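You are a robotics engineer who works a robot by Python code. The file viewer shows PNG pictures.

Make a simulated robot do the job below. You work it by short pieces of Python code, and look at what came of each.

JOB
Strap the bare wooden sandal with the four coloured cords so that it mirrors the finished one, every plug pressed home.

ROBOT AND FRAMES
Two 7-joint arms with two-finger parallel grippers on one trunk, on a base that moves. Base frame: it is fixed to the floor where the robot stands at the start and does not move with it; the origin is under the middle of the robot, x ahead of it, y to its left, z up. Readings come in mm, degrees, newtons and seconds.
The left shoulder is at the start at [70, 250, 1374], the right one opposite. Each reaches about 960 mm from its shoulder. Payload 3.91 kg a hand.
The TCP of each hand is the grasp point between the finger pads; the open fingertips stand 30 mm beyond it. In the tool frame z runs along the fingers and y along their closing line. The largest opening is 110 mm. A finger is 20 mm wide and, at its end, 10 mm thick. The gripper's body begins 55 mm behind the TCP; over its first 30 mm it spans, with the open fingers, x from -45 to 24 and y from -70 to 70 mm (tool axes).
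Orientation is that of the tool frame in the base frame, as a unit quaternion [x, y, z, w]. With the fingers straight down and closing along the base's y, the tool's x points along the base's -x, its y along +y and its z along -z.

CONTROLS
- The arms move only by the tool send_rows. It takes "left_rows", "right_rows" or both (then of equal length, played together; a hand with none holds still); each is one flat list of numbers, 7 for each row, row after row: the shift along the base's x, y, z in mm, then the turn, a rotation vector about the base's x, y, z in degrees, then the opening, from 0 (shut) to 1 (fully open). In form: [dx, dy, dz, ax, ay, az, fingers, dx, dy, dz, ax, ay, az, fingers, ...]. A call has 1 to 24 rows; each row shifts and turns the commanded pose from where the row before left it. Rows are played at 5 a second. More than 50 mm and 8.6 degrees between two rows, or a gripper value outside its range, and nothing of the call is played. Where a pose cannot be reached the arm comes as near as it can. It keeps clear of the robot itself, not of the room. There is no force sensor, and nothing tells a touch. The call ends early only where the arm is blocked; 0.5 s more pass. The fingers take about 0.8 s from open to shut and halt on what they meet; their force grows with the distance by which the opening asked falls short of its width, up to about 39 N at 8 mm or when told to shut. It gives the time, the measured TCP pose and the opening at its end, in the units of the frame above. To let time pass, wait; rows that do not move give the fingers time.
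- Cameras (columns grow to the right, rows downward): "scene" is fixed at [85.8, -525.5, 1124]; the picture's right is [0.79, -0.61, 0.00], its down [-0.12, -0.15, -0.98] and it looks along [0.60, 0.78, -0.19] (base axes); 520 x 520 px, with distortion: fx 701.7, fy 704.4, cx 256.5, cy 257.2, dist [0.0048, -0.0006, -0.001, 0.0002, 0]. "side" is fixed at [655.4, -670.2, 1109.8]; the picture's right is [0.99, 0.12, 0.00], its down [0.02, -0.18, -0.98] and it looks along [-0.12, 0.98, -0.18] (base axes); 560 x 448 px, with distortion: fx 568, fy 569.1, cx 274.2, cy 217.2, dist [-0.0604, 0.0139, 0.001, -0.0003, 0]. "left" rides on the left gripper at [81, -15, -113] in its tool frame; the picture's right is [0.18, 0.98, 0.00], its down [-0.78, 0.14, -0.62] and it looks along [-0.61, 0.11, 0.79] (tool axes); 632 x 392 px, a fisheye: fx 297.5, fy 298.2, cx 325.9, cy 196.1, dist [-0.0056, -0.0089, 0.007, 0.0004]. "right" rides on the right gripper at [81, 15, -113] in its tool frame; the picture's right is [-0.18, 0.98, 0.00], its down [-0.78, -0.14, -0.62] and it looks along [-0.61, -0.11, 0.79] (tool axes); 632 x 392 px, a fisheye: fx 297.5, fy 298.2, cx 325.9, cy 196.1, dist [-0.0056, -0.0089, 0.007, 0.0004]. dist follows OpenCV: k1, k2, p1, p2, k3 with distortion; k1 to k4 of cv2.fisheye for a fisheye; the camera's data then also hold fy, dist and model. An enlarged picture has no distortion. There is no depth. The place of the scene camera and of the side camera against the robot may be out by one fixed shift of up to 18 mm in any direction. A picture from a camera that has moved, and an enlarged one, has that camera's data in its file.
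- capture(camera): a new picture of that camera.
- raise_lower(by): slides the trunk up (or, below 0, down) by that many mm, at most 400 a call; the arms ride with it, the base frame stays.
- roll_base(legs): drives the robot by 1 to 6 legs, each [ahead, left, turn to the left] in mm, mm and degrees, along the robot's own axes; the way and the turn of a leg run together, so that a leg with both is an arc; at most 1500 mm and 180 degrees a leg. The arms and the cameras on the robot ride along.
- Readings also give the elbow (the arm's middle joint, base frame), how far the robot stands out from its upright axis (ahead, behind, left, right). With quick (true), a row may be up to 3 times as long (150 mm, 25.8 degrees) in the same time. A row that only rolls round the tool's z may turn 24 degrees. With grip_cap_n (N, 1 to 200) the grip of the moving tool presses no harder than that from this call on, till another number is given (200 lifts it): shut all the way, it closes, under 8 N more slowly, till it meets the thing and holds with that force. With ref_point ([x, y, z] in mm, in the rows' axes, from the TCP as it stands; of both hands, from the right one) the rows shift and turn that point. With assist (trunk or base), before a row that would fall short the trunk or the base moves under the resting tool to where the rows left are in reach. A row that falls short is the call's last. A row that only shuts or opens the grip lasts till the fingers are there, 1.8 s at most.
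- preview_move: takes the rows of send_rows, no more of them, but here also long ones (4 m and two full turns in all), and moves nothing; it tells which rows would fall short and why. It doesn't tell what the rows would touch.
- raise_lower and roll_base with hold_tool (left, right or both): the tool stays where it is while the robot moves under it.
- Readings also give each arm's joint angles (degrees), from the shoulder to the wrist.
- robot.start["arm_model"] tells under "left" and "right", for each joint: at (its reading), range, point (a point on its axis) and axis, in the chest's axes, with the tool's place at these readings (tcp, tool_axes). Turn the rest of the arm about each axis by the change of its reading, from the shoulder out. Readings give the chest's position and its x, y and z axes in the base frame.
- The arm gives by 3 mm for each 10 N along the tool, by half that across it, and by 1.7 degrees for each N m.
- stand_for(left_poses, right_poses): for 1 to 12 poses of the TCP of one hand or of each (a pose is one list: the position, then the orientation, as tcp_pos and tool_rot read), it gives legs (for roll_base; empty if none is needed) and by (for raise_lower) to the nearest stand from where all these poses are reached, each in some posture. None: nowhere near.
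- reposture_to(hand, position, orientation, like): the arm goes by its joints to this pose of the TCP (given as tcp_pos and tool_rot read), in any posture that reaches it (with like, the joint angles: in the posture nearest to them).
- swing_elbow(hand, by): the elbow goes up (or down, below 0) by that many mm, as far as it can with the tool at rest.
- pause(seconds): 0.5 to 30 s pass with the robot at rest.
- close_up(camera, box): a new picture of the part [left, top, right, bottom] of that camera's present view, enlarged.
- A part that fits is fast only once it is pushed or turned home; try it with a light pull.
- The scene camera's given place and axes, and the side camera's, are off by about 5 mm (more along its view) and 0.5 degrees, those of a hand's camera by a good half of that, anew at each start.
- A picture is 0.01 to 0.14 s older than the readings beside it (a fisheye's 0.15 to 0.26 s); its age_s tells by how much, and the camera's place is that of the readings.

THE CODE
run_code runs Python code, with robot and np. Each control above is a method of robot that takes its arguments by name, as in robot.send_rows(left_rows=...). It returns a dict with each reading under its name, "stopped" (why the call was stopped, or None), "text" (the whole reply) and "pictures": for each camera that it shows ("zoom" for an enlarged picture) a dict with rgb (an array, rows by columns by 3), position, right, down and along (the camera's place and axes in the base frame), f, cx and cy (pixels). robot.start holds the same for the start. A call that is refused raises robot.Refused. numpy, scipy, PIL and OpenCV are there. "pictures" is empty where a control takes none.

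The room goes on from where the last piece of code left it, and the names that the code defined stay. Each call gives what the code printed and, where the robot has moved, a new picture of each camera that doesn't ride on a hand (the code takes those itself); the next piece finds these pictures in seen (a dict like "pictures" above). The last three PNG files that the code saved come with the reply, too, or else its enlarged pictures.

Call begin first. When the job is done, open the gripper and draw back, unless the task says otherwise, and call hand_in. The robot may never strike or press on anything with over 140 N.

Request:
begin()

```text
The code runs in /workdir/runs/start0.
t: 0.0
left_tcp_pos: [621.0, 307.1, 1100.6]
left_tool_rot: [0.0, 1.0, -0.001, 0.0]
left_gripper_width: 109.9
left_joint angles: [44.3, 34.3, -30.9, 93.9, 51.3, -115.4, 30.7]
left_elbow: [317.1, 466.4, 1147.4]
right_tcp_pos: [398.9, -144.8, 1145.3]
right_tool_rot: [0.0, 1.0, -0.001, -0.001]
right_gripper_width: 110.2
right_joint angles: [73.2, 43.5, -78.8, 133.4, -99.4, 97.9, -91.9]
right_elbow: [361.1, -510.7, 1290.2]
trunk travel left (down, up): [-809.0, 131.0]
robot x, y, heading: [-0.1, -0.1, 0.1]
stands out: [678.0, 290.0, 553.0, 586.0]
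chest position: [5.7, 0.3, 1374.5]
chest axes: [[1.0, 0.0, -0.0038], [0.0, 1.0, -0.0002], [0.0038, 0.0002, 1.0]]
at 0 s; pictures: scene, side
```

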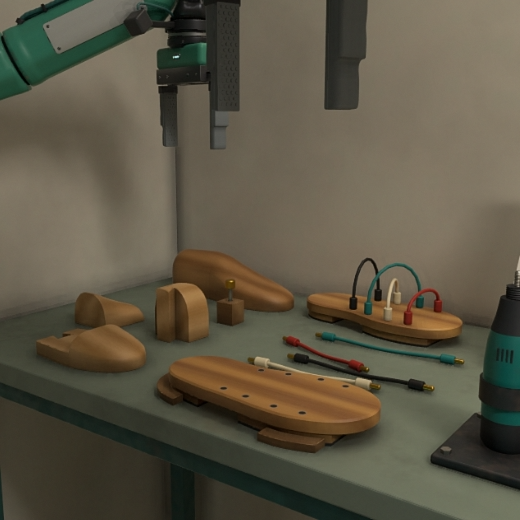

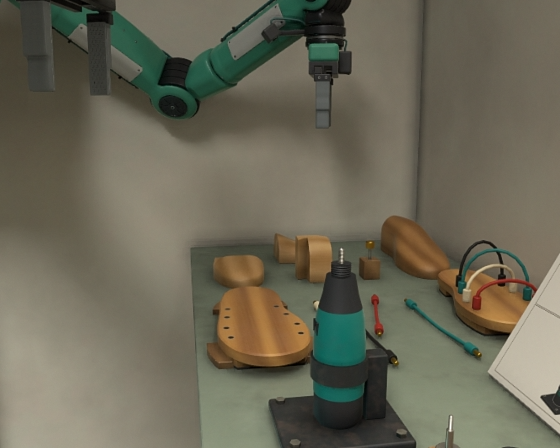

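```python
from PIL import Image
import cv2
def save(p,name,scale=1):
    im=Image.fromarray(p['rgb'] if isinstance(p,dict) else p)
    if scale!=1: im=im.resize((int(im.width*scale),int(im.height*scale)),Image.LANCZOS)
    im.save(name)
print(robot.start.keys())
print(robot.start['arm_model'])
L=robot.capture(camera='left'); R=robot.capture(camera='right')
print(L.keys()); print({k:v for k,v in L['pictures']['left'].items() if k!='rgb'})
save(L['pictures']['left'],'l.png',2); save(R['pictures']['right'],'r.png',2)
z=robot.close_up(camera='scene',box=[140,230,480,470]); save(z['pictures']['zoom'],'z.png')
print({k:v for k,v in z['pictures']['zoom'].items() if k!='rgb'},z['pictures']['zoom']['rgb'].shape)
```

```text
dict_keys(['stopped', 'text', 't', 'left_tcp_pos', 'left_tool_rot', 'left_gripper_width', 'left_joint angles', 'left_elbow', 'right_tcp_pos', 'right_tool_rot', 'right_gripper_width', 'right_joint angles', 'right_elbow', 'trunk travel left (down, up)', 'robot x, y, heading', 'stands out', 'chest position', 'chest axes', 'pictures', 'arm_model'])
{'left': {'at': [44.33, 34.34, -30.95, 93.86, 51.32, -115.38, 30.73], 'range': [[-66.0, 170.0], [-23.0, 147.0], [-147.0, 147.0], [2.0, 144.0], [-164.0, 164.0], [-115.0, 115.0], [-172.0, 172.0]], 'point': [[64.8, 174.1, 0.6], [64.8, 249.7, 0.6], [134.3, 317.4, -70.0], [312.8, 466.9, -226.8], [417.1, 422.9, -186.7], [611.8, 306.8, -77.7], [612.2, 306.8, -132.7]], 'axis': [[0.0, -1.0, -0.0002], [0.7127, -0.0001, 0.7014], [-0.5792, -0.5642, 0.5884], [-0.0272, -0.708, -0.7057], [-0.7739, 0.4617, -0.4335], [-0.5109, -0.8596, -0.0035], [-0.0064, -0.0003, 1.0]], 'slides': [False, False, False, False, False, False, False], 'tcp': [613.0, 306.8, -267.7], 'tool_axes': [[-1.0, -0.0002, -0.0064], [-0.0002, 1.0, 0.0003], [0.0064, 0.0003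, -1.0]]}, 'right': {'at': [73.15, 43.54, -78.82, 133.44, -99.44, 97.88, -91.95], 'range': [[-66.0, 170.0], [-23.0, 147.0], [-147.0, 147.0], [2.0, 144.0], [-164.0, 164.0], [-115.0, 115.0], [-172.0, 172.0]], 'point': [[64.8, -174.7, 0.5], [64.8, -250.3, 0.5], [148.2, -332.9, -24.4], [356.7, -511.5, -82.7], [380.4, -394.6, -69.5], [388.6, -145.5, -35.0], [389.0, -145.5, -90.0]], 'axis': [[0.0, -1.0, -0.0002], [-0.2862, 0.0002, -0.9582], [0.6946, -0.6888, -0.2076], [0.1529, -0.1407, 0.9782], [0.0328, 0.99, 0.1373], [-0.9994, 0.034, -0.0066], [0.0066, 0.0, -1.0]], 'slides': [False, False, False, False, False, False, False], 'tcp': [389.9, -145.5, -225.0], 'tool_axes': [[-1.0, 0.0, -0.0066], [0.0, 1.0, 0.0], [0.0066, 0.0, -1.0]]}}
dict_keys(['stopped', 'text', 'taken', 'pictures'])
{'position': array([ 540.1,  292.7, 1212.6]), 'right': array([-0.1777,  0.9841, -0.0017]), 'down': array([0.7768, 0.1412, 0.6138]), 'along': array([ 0.6042,  0.1078, -0.7895]), 'f': 297.5, 'cx': 325.9, 'cy': 196.1, 'fy': 298.2, 'dist': array([-0.0056, -0.0089,  0.007 ,  0.0004]), 'model': 'fisheye', 'age_s': 0.183}
{'position': array([  85.8, -525.5, 1124. ]), 'right': array([ 0.7896, -0.6136,  0.    ]), 'down': array([-0.1161, -0.1494, -0.9819]), 'along': array([ 0.6025,  0.7753, -0.1892]), 'f': 1073.5, 'cx': 178.1, 'cy': 118.3, 'age_s': 0.037} (520, 520, 3)
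at 0 s; pictures: l.png, r.png, z.png
```

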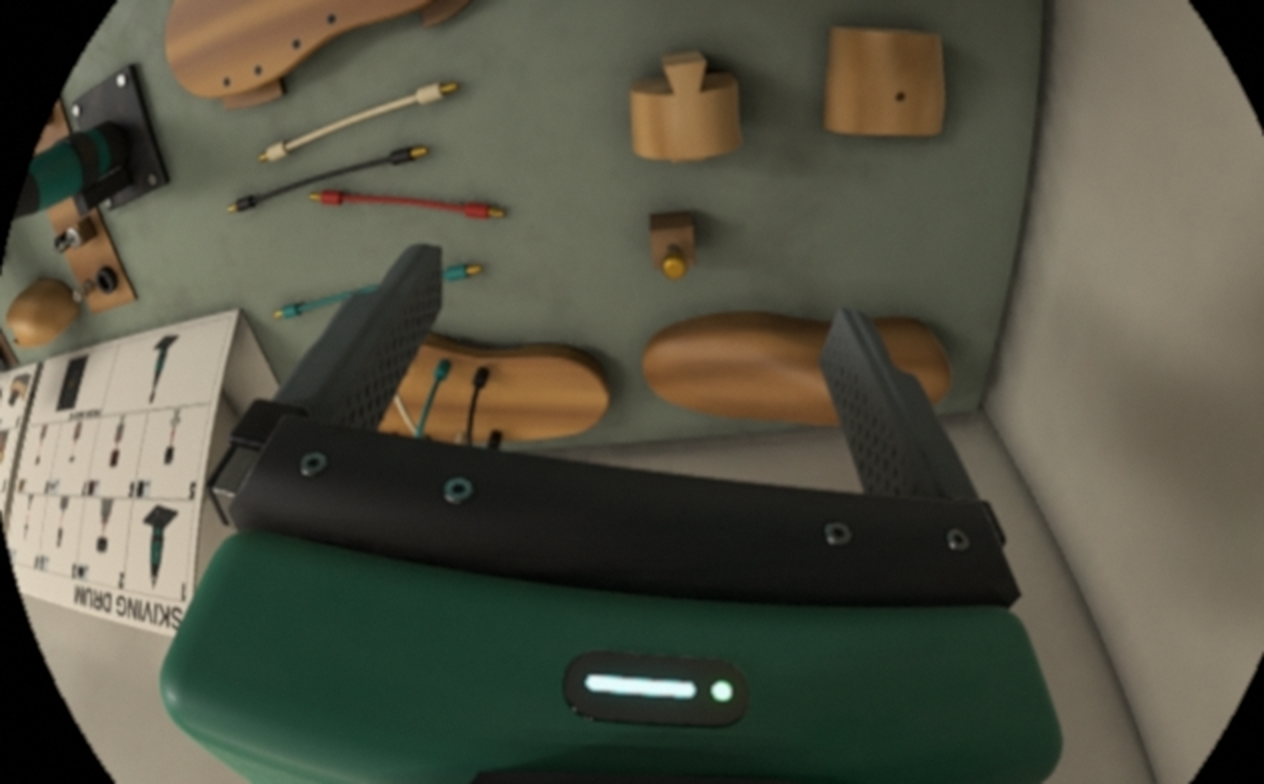

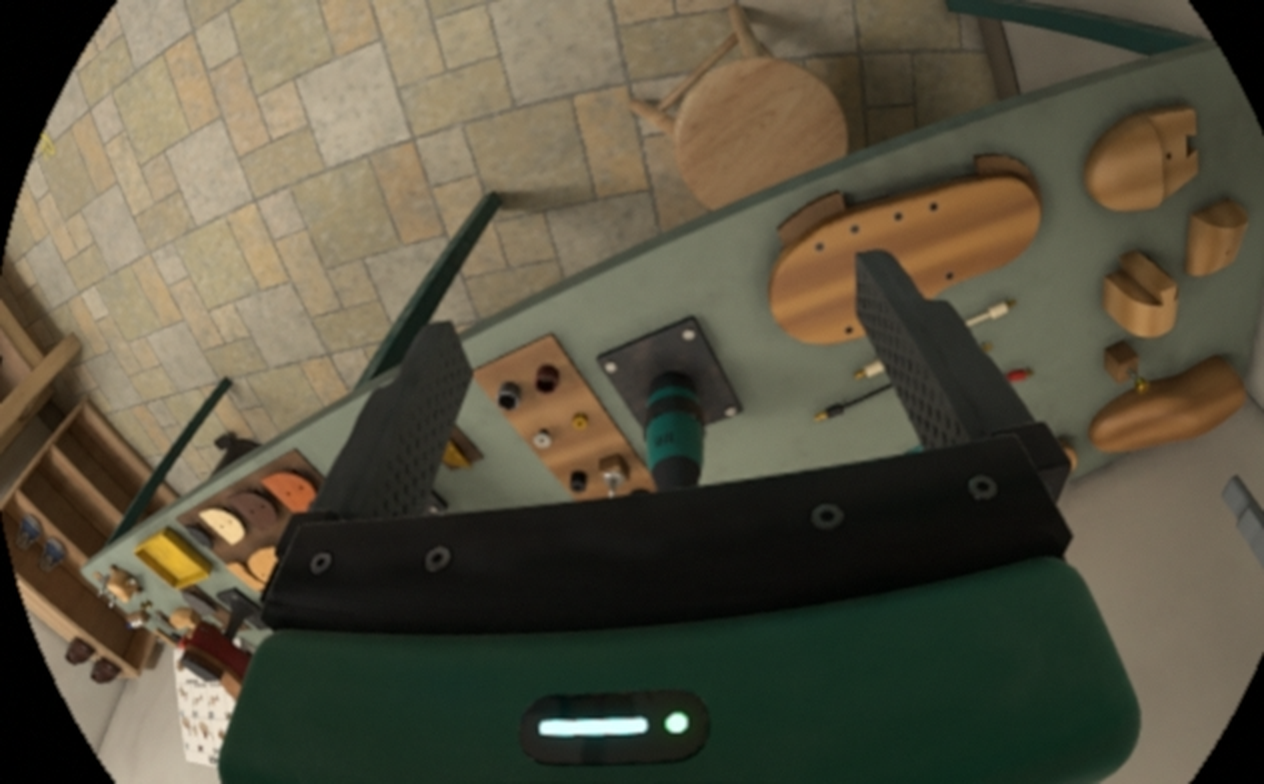

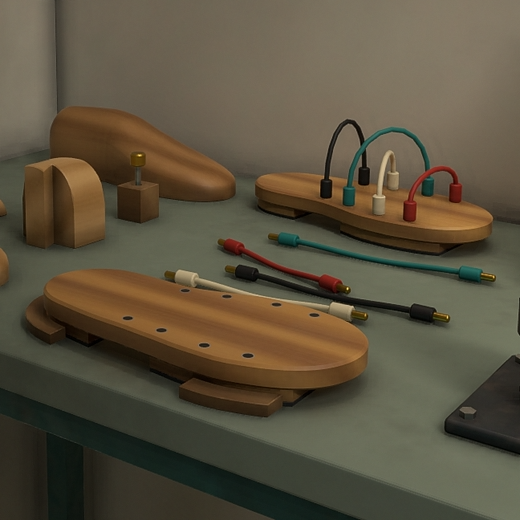

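```python
z1=robot.close_up(camera='scene',box=[335,240,455,360]); save(z1['pictures']['zoom'],'z1.png',2)
z2=robot.close_up(camera='side',box=[425,225,555,345]); save(z2['pictures']['zoom'],'z2.png',2)
z3=robot.close_up(camera='scene',box=[235,310,355,430]); save(z3['pictures']['zoom'],'z3.png',2)
print(z2['pictures']['zoom']['rgb'].shape)
```

```text
(445, 560, 3)
at 0 s; pictures: z1.png, z2.png, z3.png
```

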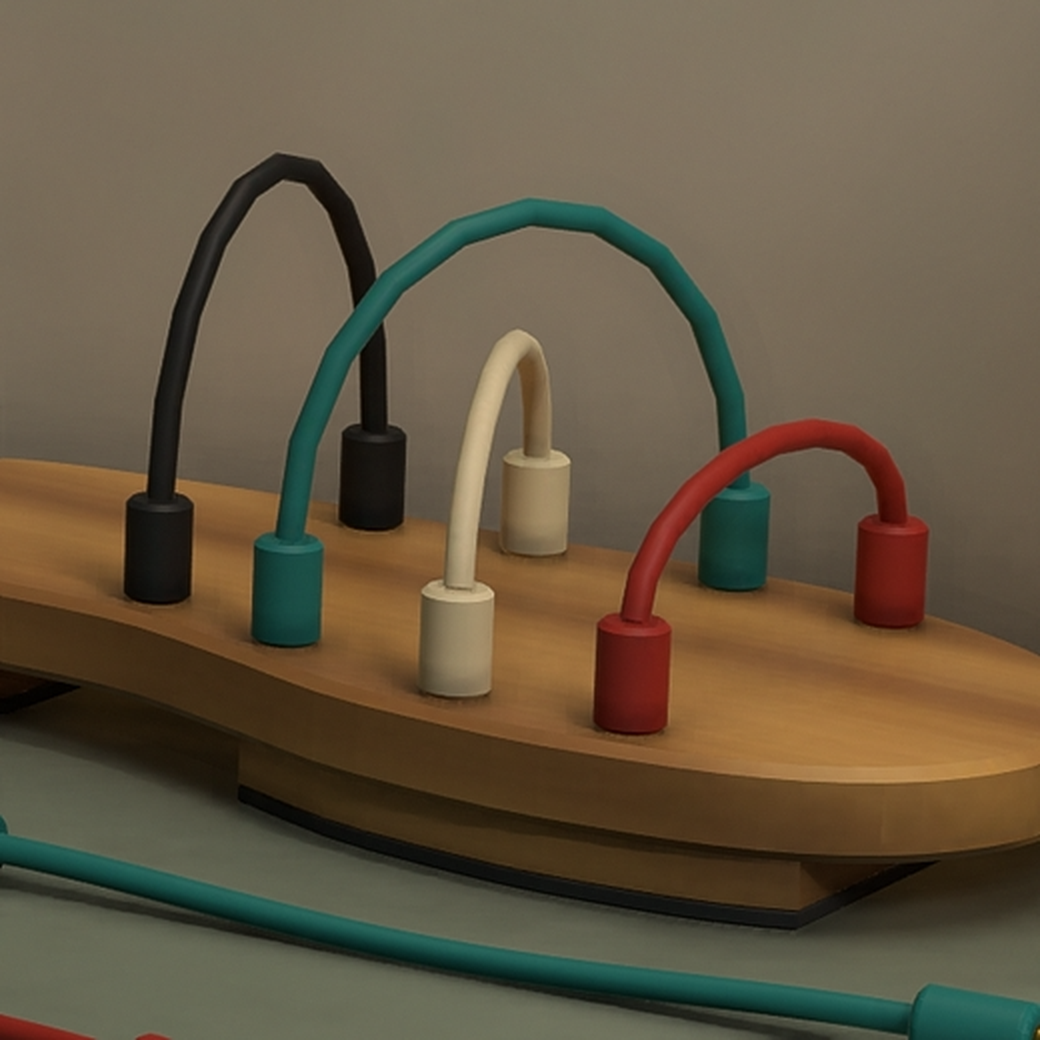

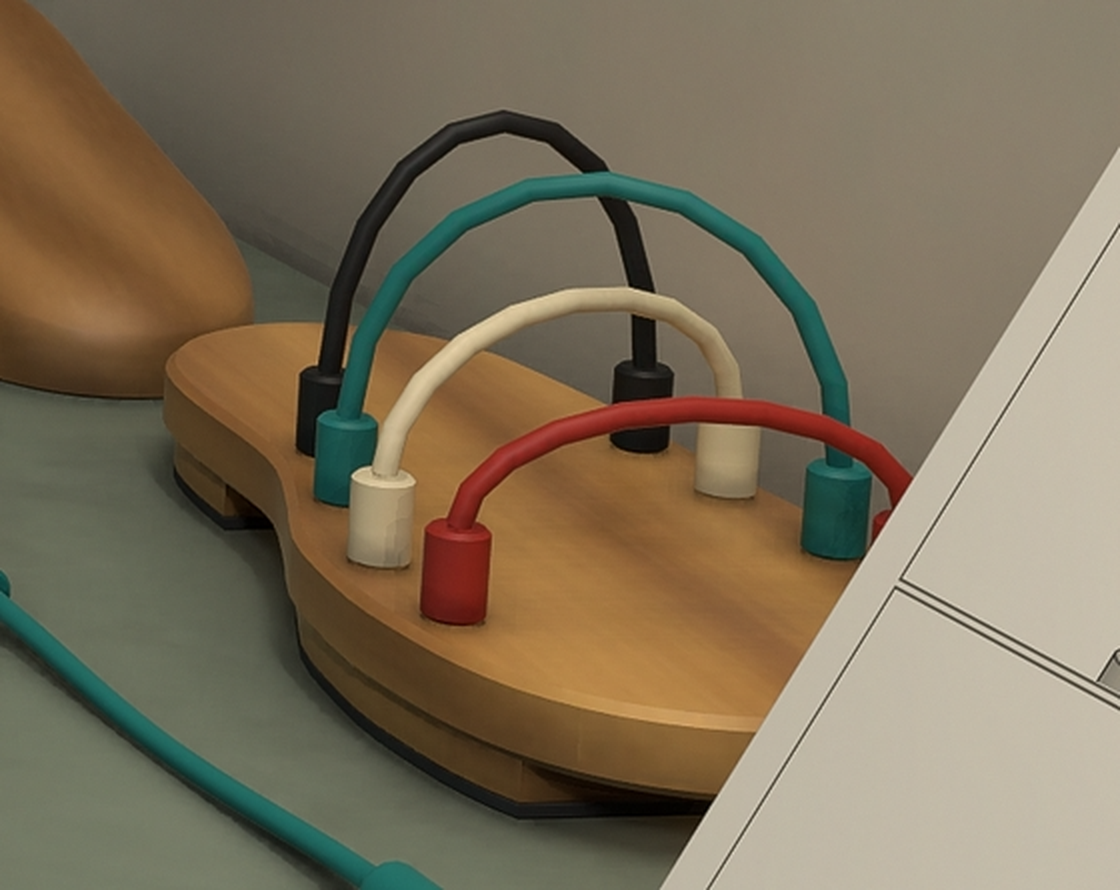

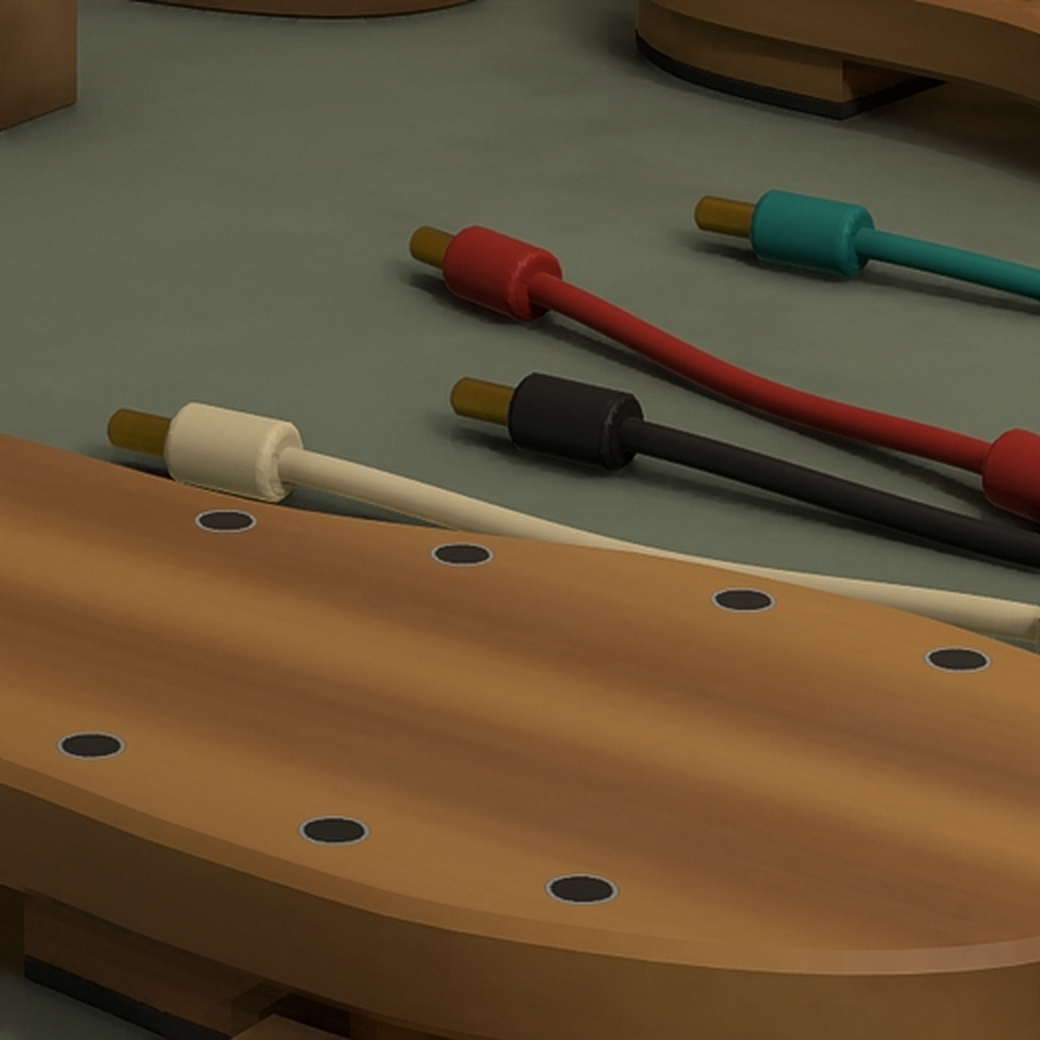

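```python
from scipy.spatial.transform import Rotation as Rot
from scipy.optimize import least_squares
np.set_printoptions(precision=2,suppress=True,linewidth=160)
def camR(p): 
    M=np.array([p['right'],p['down'],p['along']],float).T
    u,s,vt=np.linalg.svd(M); return u@vt
def ray(p,uv):
    uv=np.array(uv,float).reshape(1,1,2)
    K=np.array([[p['f'],0,p['cx']],[0,p.get('fy',p['f']),p['cy']],[0,0,1.]])
    if p.get('model')=='fisheye': n=cv2.fisheye.undistortPoints(uv,K,np.array(p['dist'],float)).ravel()
    elif 'dist' in p: n=cv2.undistortPoints(uv,K,np.array(p['dist'],float)).ravel()
    else: n=np.array([(uv[0,0,0]-p['cx'])/p['f'],(uv[0,0,1]-p['cy'])/p.get('fy',p['f'])])
    d=camR(p)@np.array([n[0],n[1],1.]); return np.array(p['position'],float),d/np.linalg.norm(d)
def proj(p,X):
    X=np.atleast_2d(np.array(X,float)); c=(X-p['position'])@camR(p)
    K=np.array([[p['f'],0,p['cx']],[0,p.get('fy',p['f']),p['cy']],[0,0,1.]])
    if p.get('model')=='fisheye': uv=cv2.fisheye.projectPoints(c.reshape(-1,1,3),np.zeros(3),np.zeros(3),K,np.array(p['dist'],float))[0].reshape(-1,2)
    elif 'dist' in p: uv=cv2.projectPoints(c.reshape(-1,1,3),np.zeros(3),np.zeros(3),K,np.array(p['dist'],float))[0].reshape(-1,2)
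    else: uv=np.c_[c[:,0]/c[:,2]*p['f']+p['cx'],c[:,1]/c[:,2]*p.get('fy',p['f'])+p['cy']]
    return uv if len(uv)>1 else uv[0]
def tri(rays):
    A=np.zeros((3,3));b=np.zeros(3)
    for o,d in rays:
        M=np.eye(3)-np.outer(d,d);A+=M;b+=M@o
    X=np.linalg.solve(A,b)
    return X,[round(float(np.linalg.norm(np.cross(X-o,d))),2) for o,d in rays]
def onz(r,z): o,d=r; return o+d*(z-o[2])/d[2]
Z1=z1['pictures']['zoom'];Z2=z2['pictures']['zoom'];Z3=z3['pictures']['zoom'];Z0=z['pictures']['zoom']
h=lambda u,v:((u+.5)/2-.5,(v+.5)/2-.5)
for n,a,b in [('k near',(158,595),(322,448)),('t near',(286,637),(345,497)),('c near',(455,688),(380,560)),('r near',(630,725),(454,616)),('k far',(372,522),(641,444)),('c far',(533,548),(726,490)),('t far',(732,582),(834,550))]:
    print(n,*tri([ray(Z1,h(*a)),ray(Z2,h(*b))]))
Lp=L['pictures']['left'];Rp=R['pictures']['right']
S=robot.start['pictures']
for n,a,b in [('n1',(247.5,355),(819,247)),('n2',(204,345),(855,229)),('n3',(161,330),(898,216)),('n4',(128,318),(934,207)),('f4',(185,290.5),(949,276)),('f1',(314,315),(849,330))]:
    print(n,*tri([ray(Z0,a),ray(Rp,h(*b))]))
for n,a,b in [('cream L',(187,279),(430,94)),('cream R',(341,310),(275,152)),('black L',(245,272),(400,156)),('black R',(421,313),(245,204)),('red L',(233,246),(478,211)),('red R',(331,283),(331,198)),('teal L',(287,239),(456,273)),('teal R',(469,274),(291,311))]:
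    print(n,*tri([ray(Z0,a),ray(Lp,h(*b))]))
print(S['side'].keys())
```

```text
k near [836.07 200.24 844.93] [0.47, 0.47]
t near [834.57 168.32 844.51] [0.5, 0.5]
c near [833.53 129.21 844.46] [0.51, 0.51]
r near [840.53  97.9  844.3 ] [0.28, 0.28]
k far [903.69 211.98 844.93] [0.63, 0.63]
c far [912.25 180.97 845.1 ] [0.56, 0.56]
t far [922.03 143.73 845.19] [0.4, 0.4]
n1 [520.05 -36.91 842.04] [1.83, 1.83]
n2 [508.1   -7.07 842.15] [1.83, 1.83]
n3 [499.9   28.85 843.33] [1.53, 1.53]
n4 [494.59  60.13 843.63] [1.41, 1.41]
f4 [558.46  77.33 844.48] [1.9, 1.9]
f1 [602.58 -13.06 841.7 ] [3.02, 3.02]
cream L [620.98 153.76 818.44] [1.86, 1.86]
cream R [669.23  22.82 818.26] [2.86, 2.86]
black L [667.53 133.1  820.03] [2.27, 2.27]
black R [716.29 -16.23 815.64] [3.96, 3.96]
red L [704.87 193.46 820.29] [3.19, 3.19]
red R [706.73  71.51 817.61] [4.18, 4.18]
teal L [757.87 177.66 820.28] [3.54, 3.54]
teal R [817.24  16.28 815.72] [5.28, 5.28]
dict_keys(['position', 'right', 'down', 'along', 'f', 'cx', 'cy', 'fy', 'dist', 'model', 'age_s', 'rgb'])
at 0 s; pictures: none, as the robot has not moved
```

```python
print('drill tip',*tri([ray(S['scene'],(518,262)),ray(S['side'],(342,250))]))
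print('drill plate corner',*tri([ray(S['scene'],(477,413)),ray(Rp,h(742,410))]), tri([ray(S['scene'],(431,457)),ray(Rp,h(696,318))]))
print('sign',*tri([ray(S['side'],(488,372)),ray(Lp,h(239,310))]))
R0=np.diag([-1.,1,-1])
st=dict(robot.start)
cmd={a:[np.array(st[a+'_tcp_pos'],float),Rot.from_quat(st[a+'_tool_rot']).as_matrix(),1.0] for a in('left','right')}
def meas(a,s=None):
    s=s or st
    return np.array(s[a+'_tcp_pos'],float),Rot.from_quat(s[a+'_tool_rot']).as_matrix()
def rv(v): return Rot.from_rotvec(np.radians(np.array(v,float))).as_matrix()
def lg(M): return np.degrees(Rot.from_matrix(M).as_rotvec())
def nsteps(a,p,Rm,ds,da):
    return int(max(1,np.ceil(np.linalg.norm(p-cmd[a][0])/ds-1e-9),np.ceil(np.linalg.norm(lg(Rm@cmd[a][1].T))/da-1e-9)))
def rows_from(start,poses):
    out=[];p,Rm=start[0],start[1]
    for q,Q,g in poses:
        out.append(list(q-p)+list(lg(Q@Rm.T))+[float(g)]);p,Rm=q,Q
    return out
def interp(start,p,Rm,g,n):
    w=lg(Rm@start[1].T)
    return [(start[0]+(p-start[0])*(i+1)/n,rv(w*(i+1)/n)@start[1],g) for i in range(n)]
def report(arms):
    for a in arms:
        p,Rm=meas(a)
        print(a,'t',st['t'],'tcp',p,'err',p-cmd[a][0],'rot err',lg(Rm@cmd[a][1].T),'w',st[a+'_gripper_width'],'J',st[a+'_joint angles'],'elb',st[a+'_elbow'])
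def play(paths,verbose=True,**kw):
    global st
    n=len(next(iter(paths.values())))
    for i in range(0,n,24):
        args={a+'_rows':[float(x) for r in rows_from(cmd[a],P[i:i+24]) for x in r] for a,P in paths.items()}
        r=robot.send_rows(**args,**kw); st=r
        for a,P in paths.items():
            q=P[i:i+24][-1]; cmd[a]=[q[0].copy(),q[1].copy(),q[2]]
        if r['stopped']:
            print('STOPPED',r['stopped']); print(r['text']); report(paths); raise RuntimeError('stopped')
    if verbose: report(paths)
    return r
def go(a,p=None,Rm=None,g=None,ds=30,da=6,verbose=True,**kw):
    p=cmd[a][0] if p is None else np.array(p,float); Rm=cmd[a][1] if Rm is None else Rm; g=cmd[a][2] if g is None else g
    return play({a:interp(cmd[a],p,Rm,g,nsteps(a,p,Rm,ds,da))},verbose,**kw)
def prev(a,targets):
    P=[(np.array(p,float),Rm,cmd[a][2]) for p,Rm in targets]
    r=robot.preview_move(**{a+'_rows':[float(x) for r in rows_from(cmd[a],P) for x in r]})
    print(r['text']); return r
def cap(c):
    p=robot.capture(camera=c)['pictures'][c]
    if c in('left','right'): p['tool']=meas(c)
    p['cam']=c
    return p
def zoom(c,box):
    p=robot.close_up(camera=c,box=[int(round(b)) for b in box])['pictures']['zoom']
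    if c in('left','right'): p['tool']=meas(c)
    p['cam']=c
    return p
prev('left',[([560,100,1020],R0)])
r=go('left',[560,100,1020],R0)
print(r['text'])
V1=cap('left'); save(V1,'l.png',2)
```

```text
drill tip [ 654.93 -179.67  994.57] [4.95, 4.95]
drill plate corner [ 696.04 -113.47  818.78] [5.46, 5.46] (array([ 586.  , -142.69,  815.55]), [3.4, 3.4])
sign [822.39 -42.43 814.71] [3.4, 3.4]
every row is in reach
left t 2.7 tcp [ 558.4   99.8 1021.4] err [-1.6 -0.2  1.4] rot err [-0.11  0.    0.  ] w 109.9 J [50.3, 25.7, -61.3, 98.9, 55.7, -102.4, 60.2] elb [358.6, 406.7, 1145.6]
t: 2.7
left_tcp_pos: [558.4, 99.8, 1021.4]
left_tool_rot: [0.0, 1.0, -0.001, 0.0]
left_gripper_width: 109.9
left_joint angles: [50.3, 25.7, -61.3, 98.9, 55.7, -102.4, 60.2]
left_elbow: [358.6, 406.7, 1145.6]
right_tcp_pos: [398.1, -146.8, 1145.9]
right_tool_rot: [0.0, 1.0, -0.001, -0.001]
right_gripper_width: 110.2
right_joint angles: [73.2, 43.5, -78.8, 133.4, -99.3, 97.9, -91.9]
right_elbow: [361.1, -510.7, 1290.2]
left joints allow a turn about the tool's z of: [240.0, -120.0]
trunk travel left (down, up): [-809.0, 131.0]
robot x, y, heading: [-0.1, -0.1, 0.1]
stands out: [612.0, 290.0, 488.0, 586.0]
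chest position: [5.7, -0.8, 1374.5]
chest axes: [[1.0, -0.0001, -0.0037], [0.0001, 1.0, 0.0004], [0.0037, -0.0004, 1.0]]
at 3 s; pictures: scene, side, l.png
```

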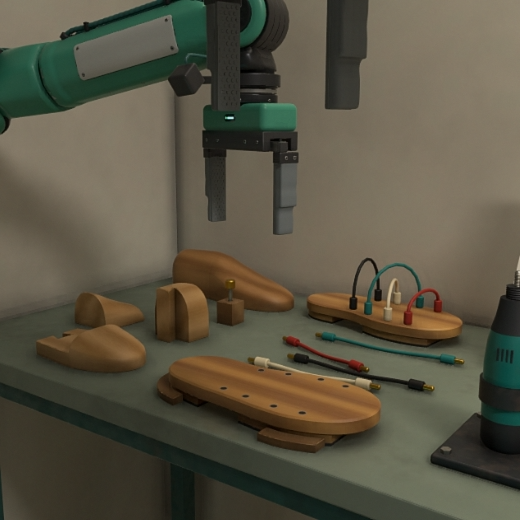

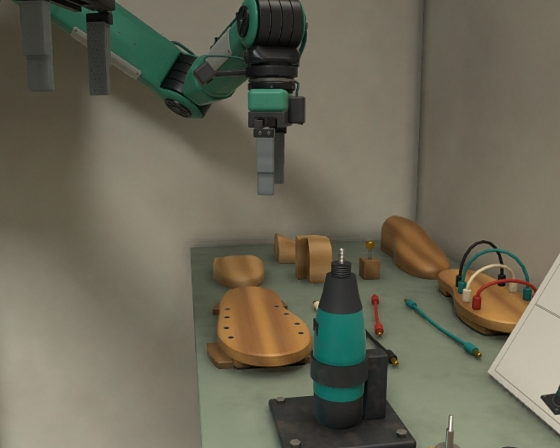

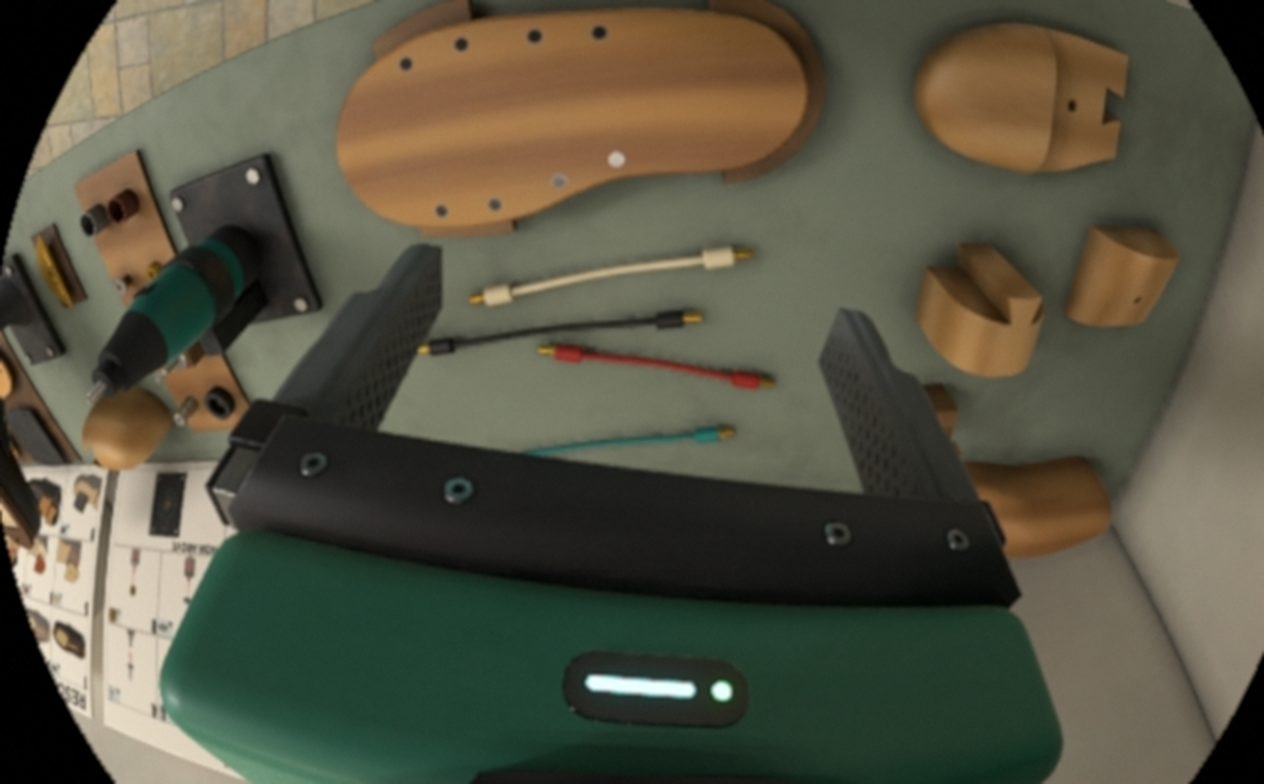

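```python
H0={}
for n,uv in dict(n1=(406,64),n2=(461,44),n3=(534,36),n4=(599,33),f1=(441,211),f2=(495,204),f3=(559,182),f4=(616,159)).items():
    H0[n]=onz(ray(V1,h(*uv)),843); print(n,H0[n])
def zoom_at(c,X,half,base=None):
    base=base or cap(c)
    u,v=proj(base,X); Hh,W=base['rgb'].shape[:2]
    hw=half; hh=half*Hh/W
    return zoom(c,[max(0,u-hw),max(0,v-hh),min(W,u+hw),min(Hh,v+hh)])
zz=zoom_at('left',np.mean(list(H0.values()),0),100,V1)
print({k:v for k,v in zz.items() if k!='rgb'},zz['rgb'].shape)
print({k:v for k,v in V1.items() if k!='rgb'})
im=zz['rgb'].copy()
for n,X in H0.items():
    u,v=proj(zz,X); cv2.circle(im,(int(u),int(v)),14,(255,0,0),1)
save(im,'z.png',2)
```

```text
n1 [522.45 -31.44 843.  ]
n2 [510.97  -3.09 843.  ]
n3 [504.26  32.61 843.  ]
n4 [499.11  63.04 843.  ]
f1 [601.97  -8.61 843.  ]
f2 [594.64  21.46 843.  ]
f3 [578.09  54.13 843.  ]
f4 [561.51  81.12 843.  ]
{'position': array([ 479. ,   84.2, 1136.4]), 'right': array([-0.18,  0.98,  0.  ]), 'down': array([0.78, 0.14, 0.61]), 'along': array([ 0.6 ,  0.11, -0.79]), 'f': 695.1, 'cx': 551.4, 'cy': 722.5, 'age_s': 0.184, 'tool': (array([ 558.4,   99.8, 1021.4]), array([[-1.,  0.,  0.],
       [ 0.,  1., -0.],
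       [-0., -0., -1.]])), 'cam': 'left'} (632, 632, 3)
{'position': array([ 479. ,   84.2, 1136.4]), 'right': array([-0.18,  0.98,  0.  ]), 'down': array([0.78, 0.14, 0.61]), 'along': array([ 0.6 ,  0.11, -0.79]), 'f': 297.5, 'cx': 325.9, 'cy': 196.1, 'fy': 298.2, 'dist': array([-0.01, -0.01,  0.01,  0.  ]), 'model': 'fisheye', 'age_s': 0.184, 'tool': (array([ 558.4,   99.8, 1021.4]), array([[-1.,  0.,  0.],
       [ 0.,  1., -0.],
       [-0., -0., -1.]])), 'cam': 'left'}
at 3 s; pictures: z.png
```

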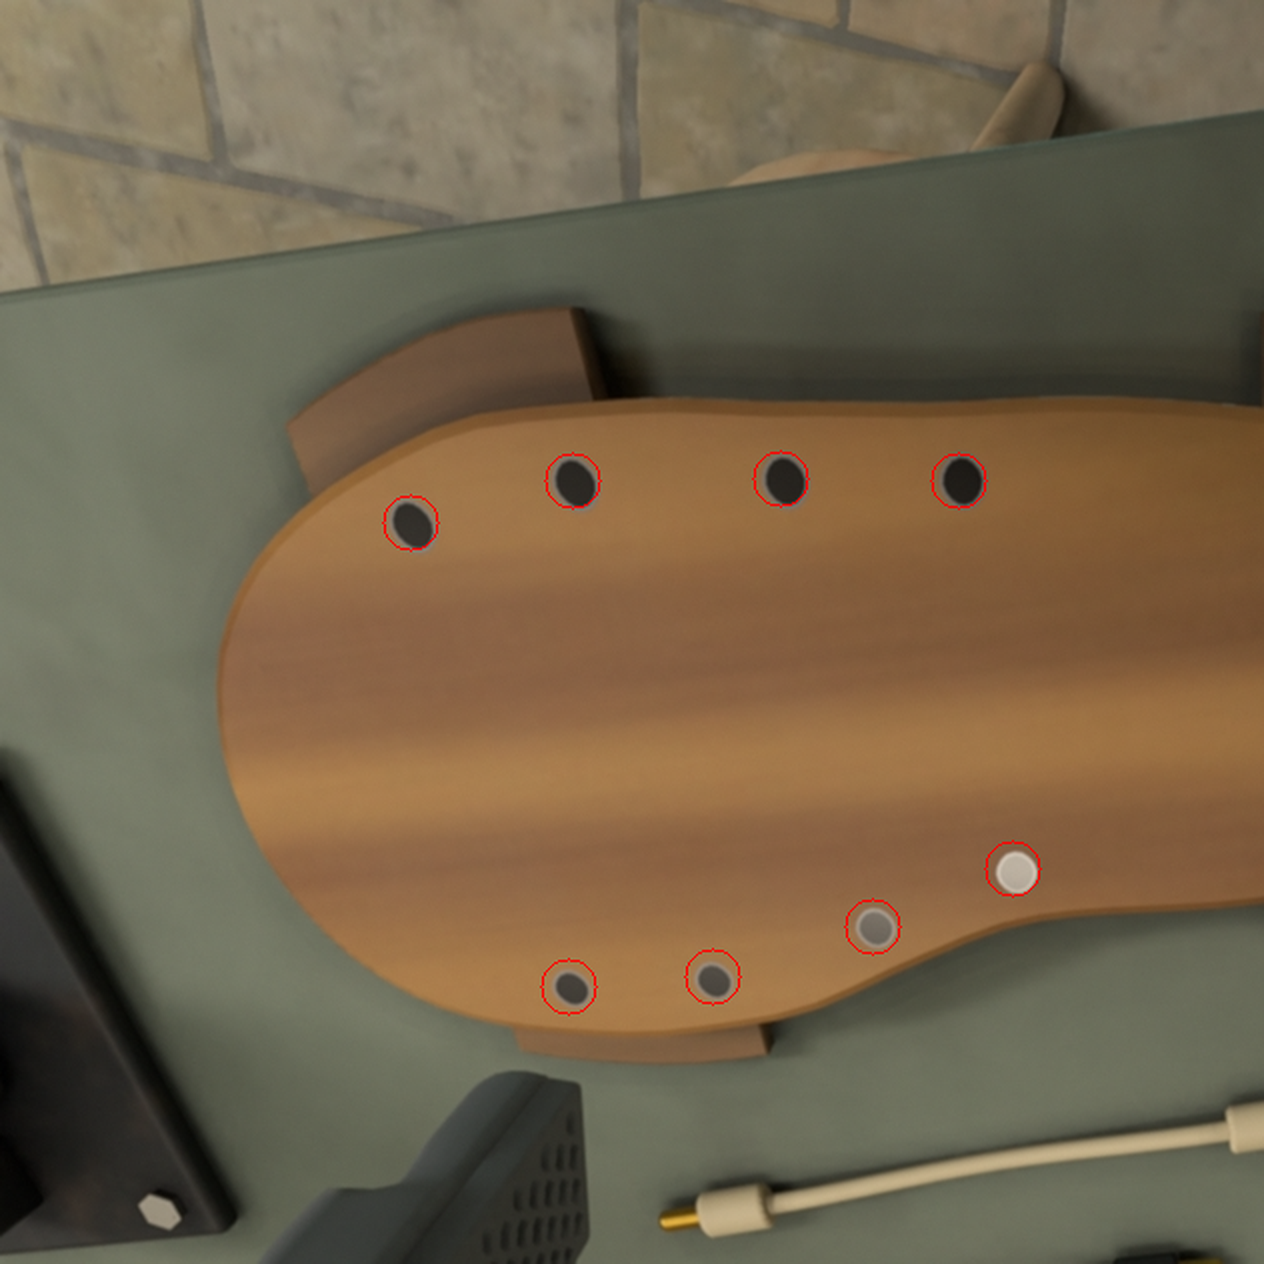

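```python
AM=robot.start['arm_model']
def fk(a,q,chest=None):
    m=AM[a]; Rm=np.eye(3); t=np.zeros(3); pts=[]
    for i in range(7):
        ax=np.array(m['axis'][i],float);ax/=np.linalg.norm(ax);p=np.array(m['point'][i],float)
        pts.append(Rm@p+t)
        Q=rv(ax*(q[i]-m['at'][i])); t=t+Rm@(p-Q@p); Rm=Rm@Q
    C=np.array(st['chest axes']).T; c=np.array(st['chest position'] if chest is None else chest,float)
    return C@(Rm@np.array(m['tcp'])+t)+c, C@Rm@np.array(m['tool_axes']).T, np.array(pts)@C.T+c
p,Rm,pts=fk('left',st['left_joint angles']); print(p,Rm,pts)
def ori(az,th,roll=0):
    a,t=np.radians([az,th])
    z=np.array([np.sin(t)*np.cos(a),np.sin(t)*np.sin(a),-np.cos(t)]); x=np.array([np.cos(t)*np.cos(a),np.cos(t)*np.sin(a),np.sin(t)])
    return np.array([x,np.cross(z,x),z]).T@rv([0,0,roll])
rng=np.random.default_rng(0)
def ik(a,p,Rm,q0,chest=None,wreg=0.02):
    lo,hi=np.array(AM[a]['range']).T; mid=(lo+hi)/2; hw=(hi-lo)/2
    def f(q):
        P,Q,_=fk(a,q,chest); return np.r_[P-p,3*lg(Q@Rm.T),wreg*50*((q-mid)/hw)**3]
    r=least_squares(f,np.clip(q0,lo+1,hi-1),bounds=(lo,hi),max_nfev=60)
    return r.x,np.linalg.norm(r.fun[:6]),np.min(np.minimum(r.x-lo,hi-r.x))
def iks(a,p,Rm,n=8,chest=None):
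    lo,hi=np.array(AM[a]['range']).T; out=[]
    for i in range(n):
        q,e,m=ik(a,np.array(p,float),Rm,rng.uniform(lo*.8,hi*.8),chest)
        if e<1.5 and not any(np.abs(q-o[0]).max()<25 for o in out): out.append((q,m))
    return sorted(out,key=lambda o:-o[1])
import time
t0=time.time()
for name,p,Rm in [('pick',[625,140,845],ori(-70,-20)),('heel',[600,20,865],ori(-80,68)),('heel45',[600,20,865],ori(-50,68)),('near',[480,0,865],ori(15,70)),('pick2',[520,0,920],ori(15,-10))]:
    print(name)
    for q,m in iks('left',p,Rm): print('  ',q.round(0),round(m),'elbow',fk('left',q)[2][3].round(0))
print(time.time()-t0)
```

```text
[ 555.06   99.33 1025.39] [[-1.  0.  0.]
 [ 0.  1.  0.]
 [-0.  0. -1.]] [[  70.52  173.29 1374.93]
 [  70.53  248.89 1374.96]
 [ 153.73  300.96 1305.93]
 [ 359.9   406.63 1147.42]
 [ 432.86  312.33 1161.71]
 [ 554.87   99.02 1215.4 ]
 [ 554.97   99.09 1160.4 ]]
pick
   [  65.   12. -104.   57. -108.   80.  -17.] 35 elbow [ 428.  315. 1206.]
   [ 44.   9. -59.  57.  32. -98. 149.] 17 elbow [ 356.  296. 1099.]
   [ 31. -18.   4.  57. 144.  97. -64.] 5 elbow [ 281.  126. 1057.]
heel
   [  41.   26.  -75.   66.  -41.   34. -102.] 49 elbow [ 315.  407. 1101.]
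   [ 28.  20. -48.  66. -72.  47. -89.] 43 elbow [ 261.  369. 1044.]
   [ 26.  18. -43.  66. 103. -49.  92.] 41 elbow [ 253.  358. 1036.]
   [ 18.   3. -13.  66.  76. -68.  91.] 26 elbow [ 211.  263. 1000.]
   [  68.   21. -129.   66. -138.  -34.   29.] 18 elbow [ 418.  375. 1222.]
heel45
   [ 38.  29. -81.  81. -52.  -7. -79.] 52 elbow [ 292.  428. 1094.]
   [ 40.  30. -85.  81. 121.   9. 111.] 43 elbow [ 303.  430. 1104.]
   [  18.   20.  -46.   81. -113.   16.  -43.] 43 elbow [ 199.  374. 1017.]
   [  6.   2. -16.  81.  61. -38. 114.] 25 elbow [133. 255. 979.]
near
   [  5.   5. -60.  87. -63. -74. -91.] 28 elbow [117. 268. 978.]
pick2
   [  67.   16.  -99.   84. -100.   74.   85.] 39 elbow [ 430.  339. 1223.]
13.603774309158325
at 3 s; pictures: none, as the robot has not moved
```

```python
def detect(p,X,rad=4.2,search=9):
    uv=proj(p,X); c=(np.array(X)-p['position'])@camR(p)
    if c[2]<30: return None
    s=p['f']/c[2]; w=int((search+rad)*s*1.2)+2
    Hh,W=p['rgb'].shape[:2]; u,v=int(round(uv[0])),int(round(uv[1]))
    x0,x1,y0,y1=max(0,u-w),min(W,u+w),max(0,v-w),min(Hh,v+w)
    if x1-x0<8 or y1-y0<8: return None
    im=cv2.GaussianBlur(p['rgb'][y0:y1,x0:x1].astype(np.float32),(0,0),0.7)
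    ch=(im[...,0]-im[...,2])/(im.sum(2)+30)
    wood=np.percentile(ch,75); lo=np.percentile(ch,0.5)
    m=(ch<(0.5*wood+0.5*max(lo,0.03))).astype(np.uint8)
    n,lab,stt,cen=cv2.connectedComponentsWithStats(m)
    a=np.linspace(0,2*np.pi,24,endpoint=False); ring=proj(p,np.array(X)+rad*np.c_[np.cos(a),np.sin(a),0*a]); A=cv2.contourArea(ring.astype(np.float32))
    best=None
    for i in range(1,n):
        x,y,ww,hh,ar=stt[i]
        if x==0 or y==0 or x+ww==m.shape[1] or y+hh==m.shape[0]: continue
        cs=cv2.findContours((lab==i).astype(np.uint8),cv2.RETR_EXTERNAL,cv2.CHAIN_APPROX_NONE)[0][0]
        mm=np.zeros_like(m); cv2.drawContours(mm,[cs],-1,1,-1); ar=mm.sum()
        if not .5*A<ar<1.6*A: continue
        ys,xs=np.nonzero(mm); cc=np.array([xs.mean()+x0,ys.mean()+y0]); d=np.linalg.norm(cc-uv)
        if best is None or d<best[0]: best=(d,cc,rad*np.sqrt(ar/A))
    return best
def zbox(c,Xs,margin=12,base=None):
    base=base or cap(c); uv=np.atleast_2d(proj(base,np.array(Xs))); Hh,W=base['rgb'].shape[:2]
    lo=uv.min(0)-margin;hi=uv.max(0)+margin
    return zoom(c,[max(0,lo[0]),max(0,lo[1]),min(W,hi[0]),min(Hh,hi[1])])
OBS=[]
def observe(c,groups=(('n1','n2','n3','n4'),('f1','f2','f3','f4')),Hs=None):
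    Hs=Hs or H0; base=cap(c); out=[];got=[]
    for g in groups:
        try: p=zbox(c,[Hs[n] for n in g],16,base)
        except Exception as e: print('skip',g,e); continue
        im=p['rgb'].copy()
        for n in g:
            d=detect(p,Hs[n])
            if d is not None:
                OBS.append(dict(cam=c,p={k:v for k,v in p.items() if k!='rgb'},n=n,uv=d[1],t=st['t'])); got.append((n,round(d[2],2)))
                cv2.drawMarker(im,tuple(int(round(x)) for x in d[1]),(255,0,0),cv2.MARKER_CROSS,12,1)
        out.append(cv2.resize(im,(400,int(400*im.shape[0]/im.shape[1]))))
    print(c,got); return out
def sheet(ims,name,cols=3):
    w=max(i.shape[1] for i in ims);hh=max(i.shape[0] for i in ims);rows=(len(ims)+cols-1)//cols
    o=np.zeros((rows*hh,min(cols,len(ims))*w,3),np.uint8)
    for k,i in enumerate(ims): o[k//cols*hh:k//cols*hh+i.shape[0],k%cols*w:k%cols*w+i.shape[1]]=i
    save(o,name)
ims=observe('left')+observe('scene')+observe('side')
C=np.mean(list(H0.values()),0)
for az,th,p in [(180,0,[520,40,950]),(180,20,[520,40,960]),(180,-20,[490,40,950]),(220,10,[530,20,950]),(265,15,[550,0,950]),(265,40,[550,20,930])]:
    go('left',p,ori(az,th)); ims+=observe('left')
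sheet(ims,'cal.png',5)
```

```text
left [('n1', np.float64(4.06)), ('n2', np.float64(4.05)), ('n3', np.float64(4.06)), ('n4', np.float64(4.07)), ('f1', np.float64(4.07)), ('f2', np.float64(4.07)), ('f3', np.float64(4.13)), ('f4', np.float64(4.17))]
scene [('n1', np.float64(4.48)), ('n2', np.float64(4.45)), ('n3', np.float64(4.43)), ('n4', np.float64(4.44)), ('f1', np.float64(4.29)), ('f2', np.float64(4.3)), ('f3', np.float64(4.41)), ('f4', np.float64(4.44))]
side [('n1', np.float64(4.3)), ('n2', np.float64(4.28)), ('n3', np.float64(4.29)), ('n4', np.float64(4.25)), ('f1', np.float64(4.25)), ('f2', np.float64(4.26)), ('f3', np.float64(4.29)), ('f4', np.float64(4.3))]
left t 3.9 tcp [520.8  41.6 952.5] err [0.8 1.6 2.5] rot err [0.23 0.11 0.23] w 109.9 J [45.3, 19.9, -67.3, 96.3, 48.9, -97.3, 65.1] elb [344.9, 368.5, 1109.4]
left [('n1', np.float64(4.1)), ('n2', np.float64(4.08)), ('n3', np.float64(4.09)), ('n4', np.float64(4.1)), ('f1', np.float64(4.05)), ('f2', np.float64(4.05)), ('f3', np.float64(4.07)), ('f4', np.float64(4.11))]
left t 5.2 tcp [519.4  39.8 961. ] err [-0.6 -0.2  1. ] rot err [0.   0.17 0.  ] w 109.9 J [50.6, 16.9, -68.0, 84.3, 69.5, -103.3, 61.3] elb [377.0, 348.4, 1132.0]
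left [('n1', np.float64(4.02)), ('n2', np.float64(4.02)), ('n3', np.float64(4.02)), ('n4', np.float64(4.01)), ('f2', np.float64(4.02)), ('f3', np.float64(4.08)), ('f4', np.float64(4.12))]
left t 7.1 tcp [487.6  38.8 952.3] err [-2.4 -1.2  2.3] rot err [0.11 0.08 0.02] w 109.9 J [46.0, 25.0, -79.4, 110.2, 29.8, -90.4, 79.2] elb [340.0, 401.1, 1120.4]
left [('n1', np.float64(4.16)), ('n2', np.float64(4.14)), ('n3', np.float64(4.15)), ('n4', np.float64(4.16)), ('f1', np.float64(4.17)), ('f2', np.float64(4.16)), ('f3', np.float64(4.17)), ('f4', np.float64(4.2))]
left t 9.3 tcp [530.1  18.8 951.9] err [ 0.1 -1.2  1.9] rot err [0.08 0.42 0.15] w 109.9 J [42.7, 15.8, -59.8, 89.7, 54.2, -98.1, 99.0] elb [343.0, 341.9, 1094.7]
left [('n1', np.float64(4.02)), ('n2', np.float64(4.01)), ('n3', np.float64(4.02)), ('n4', np.float64(4.03)), ('f1', np.float64(4.0)), ('f2', np.float64(4.02)), ('f3', np.float64(4.07)), ('f4', np.float64(4.1))]
left t 11.4 tcp [547.8   0.1 951. ] err [-2.2  0.1  1. ] rot err [0.05 0.34 0.13] w 109.9 J [35.6, 12.6, -49.9, 90.6, 45.7, -93.5, 137.2] elb [309.3, 320.0, 1062.8]
left [('n1', np.float64(4.03)), ('n2', np.float64(4.02)), ('n3', np.float64(4.03)), ('n4', np.float64(4.03)), ('f1', np.float64(4.08)), ('f2', np.float64(4.05)), ('f3', np.float64(4.06)), ('f4', np.float64(4.09))]
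left t 12.9 tcp [550.4  20.4 932.4] err [0.4 0.4 2.4] rot err [-0.08 -0.16 -0.2 ] w 109.9 J [26.0, 16.5, -37.7, 88.7, 62.6, -78.5, 120.3] elb [251.1, 352.6, 1033.0]
left [('n1', np.float64(3.99)), ('n2', np.float64(3.98)), ('n3', np.float64(3.97)), ('f1', np.float64(4.05)), ('f2', np.float64(4.06))]
at 13 s; pictures: scene, side, cal.png
```

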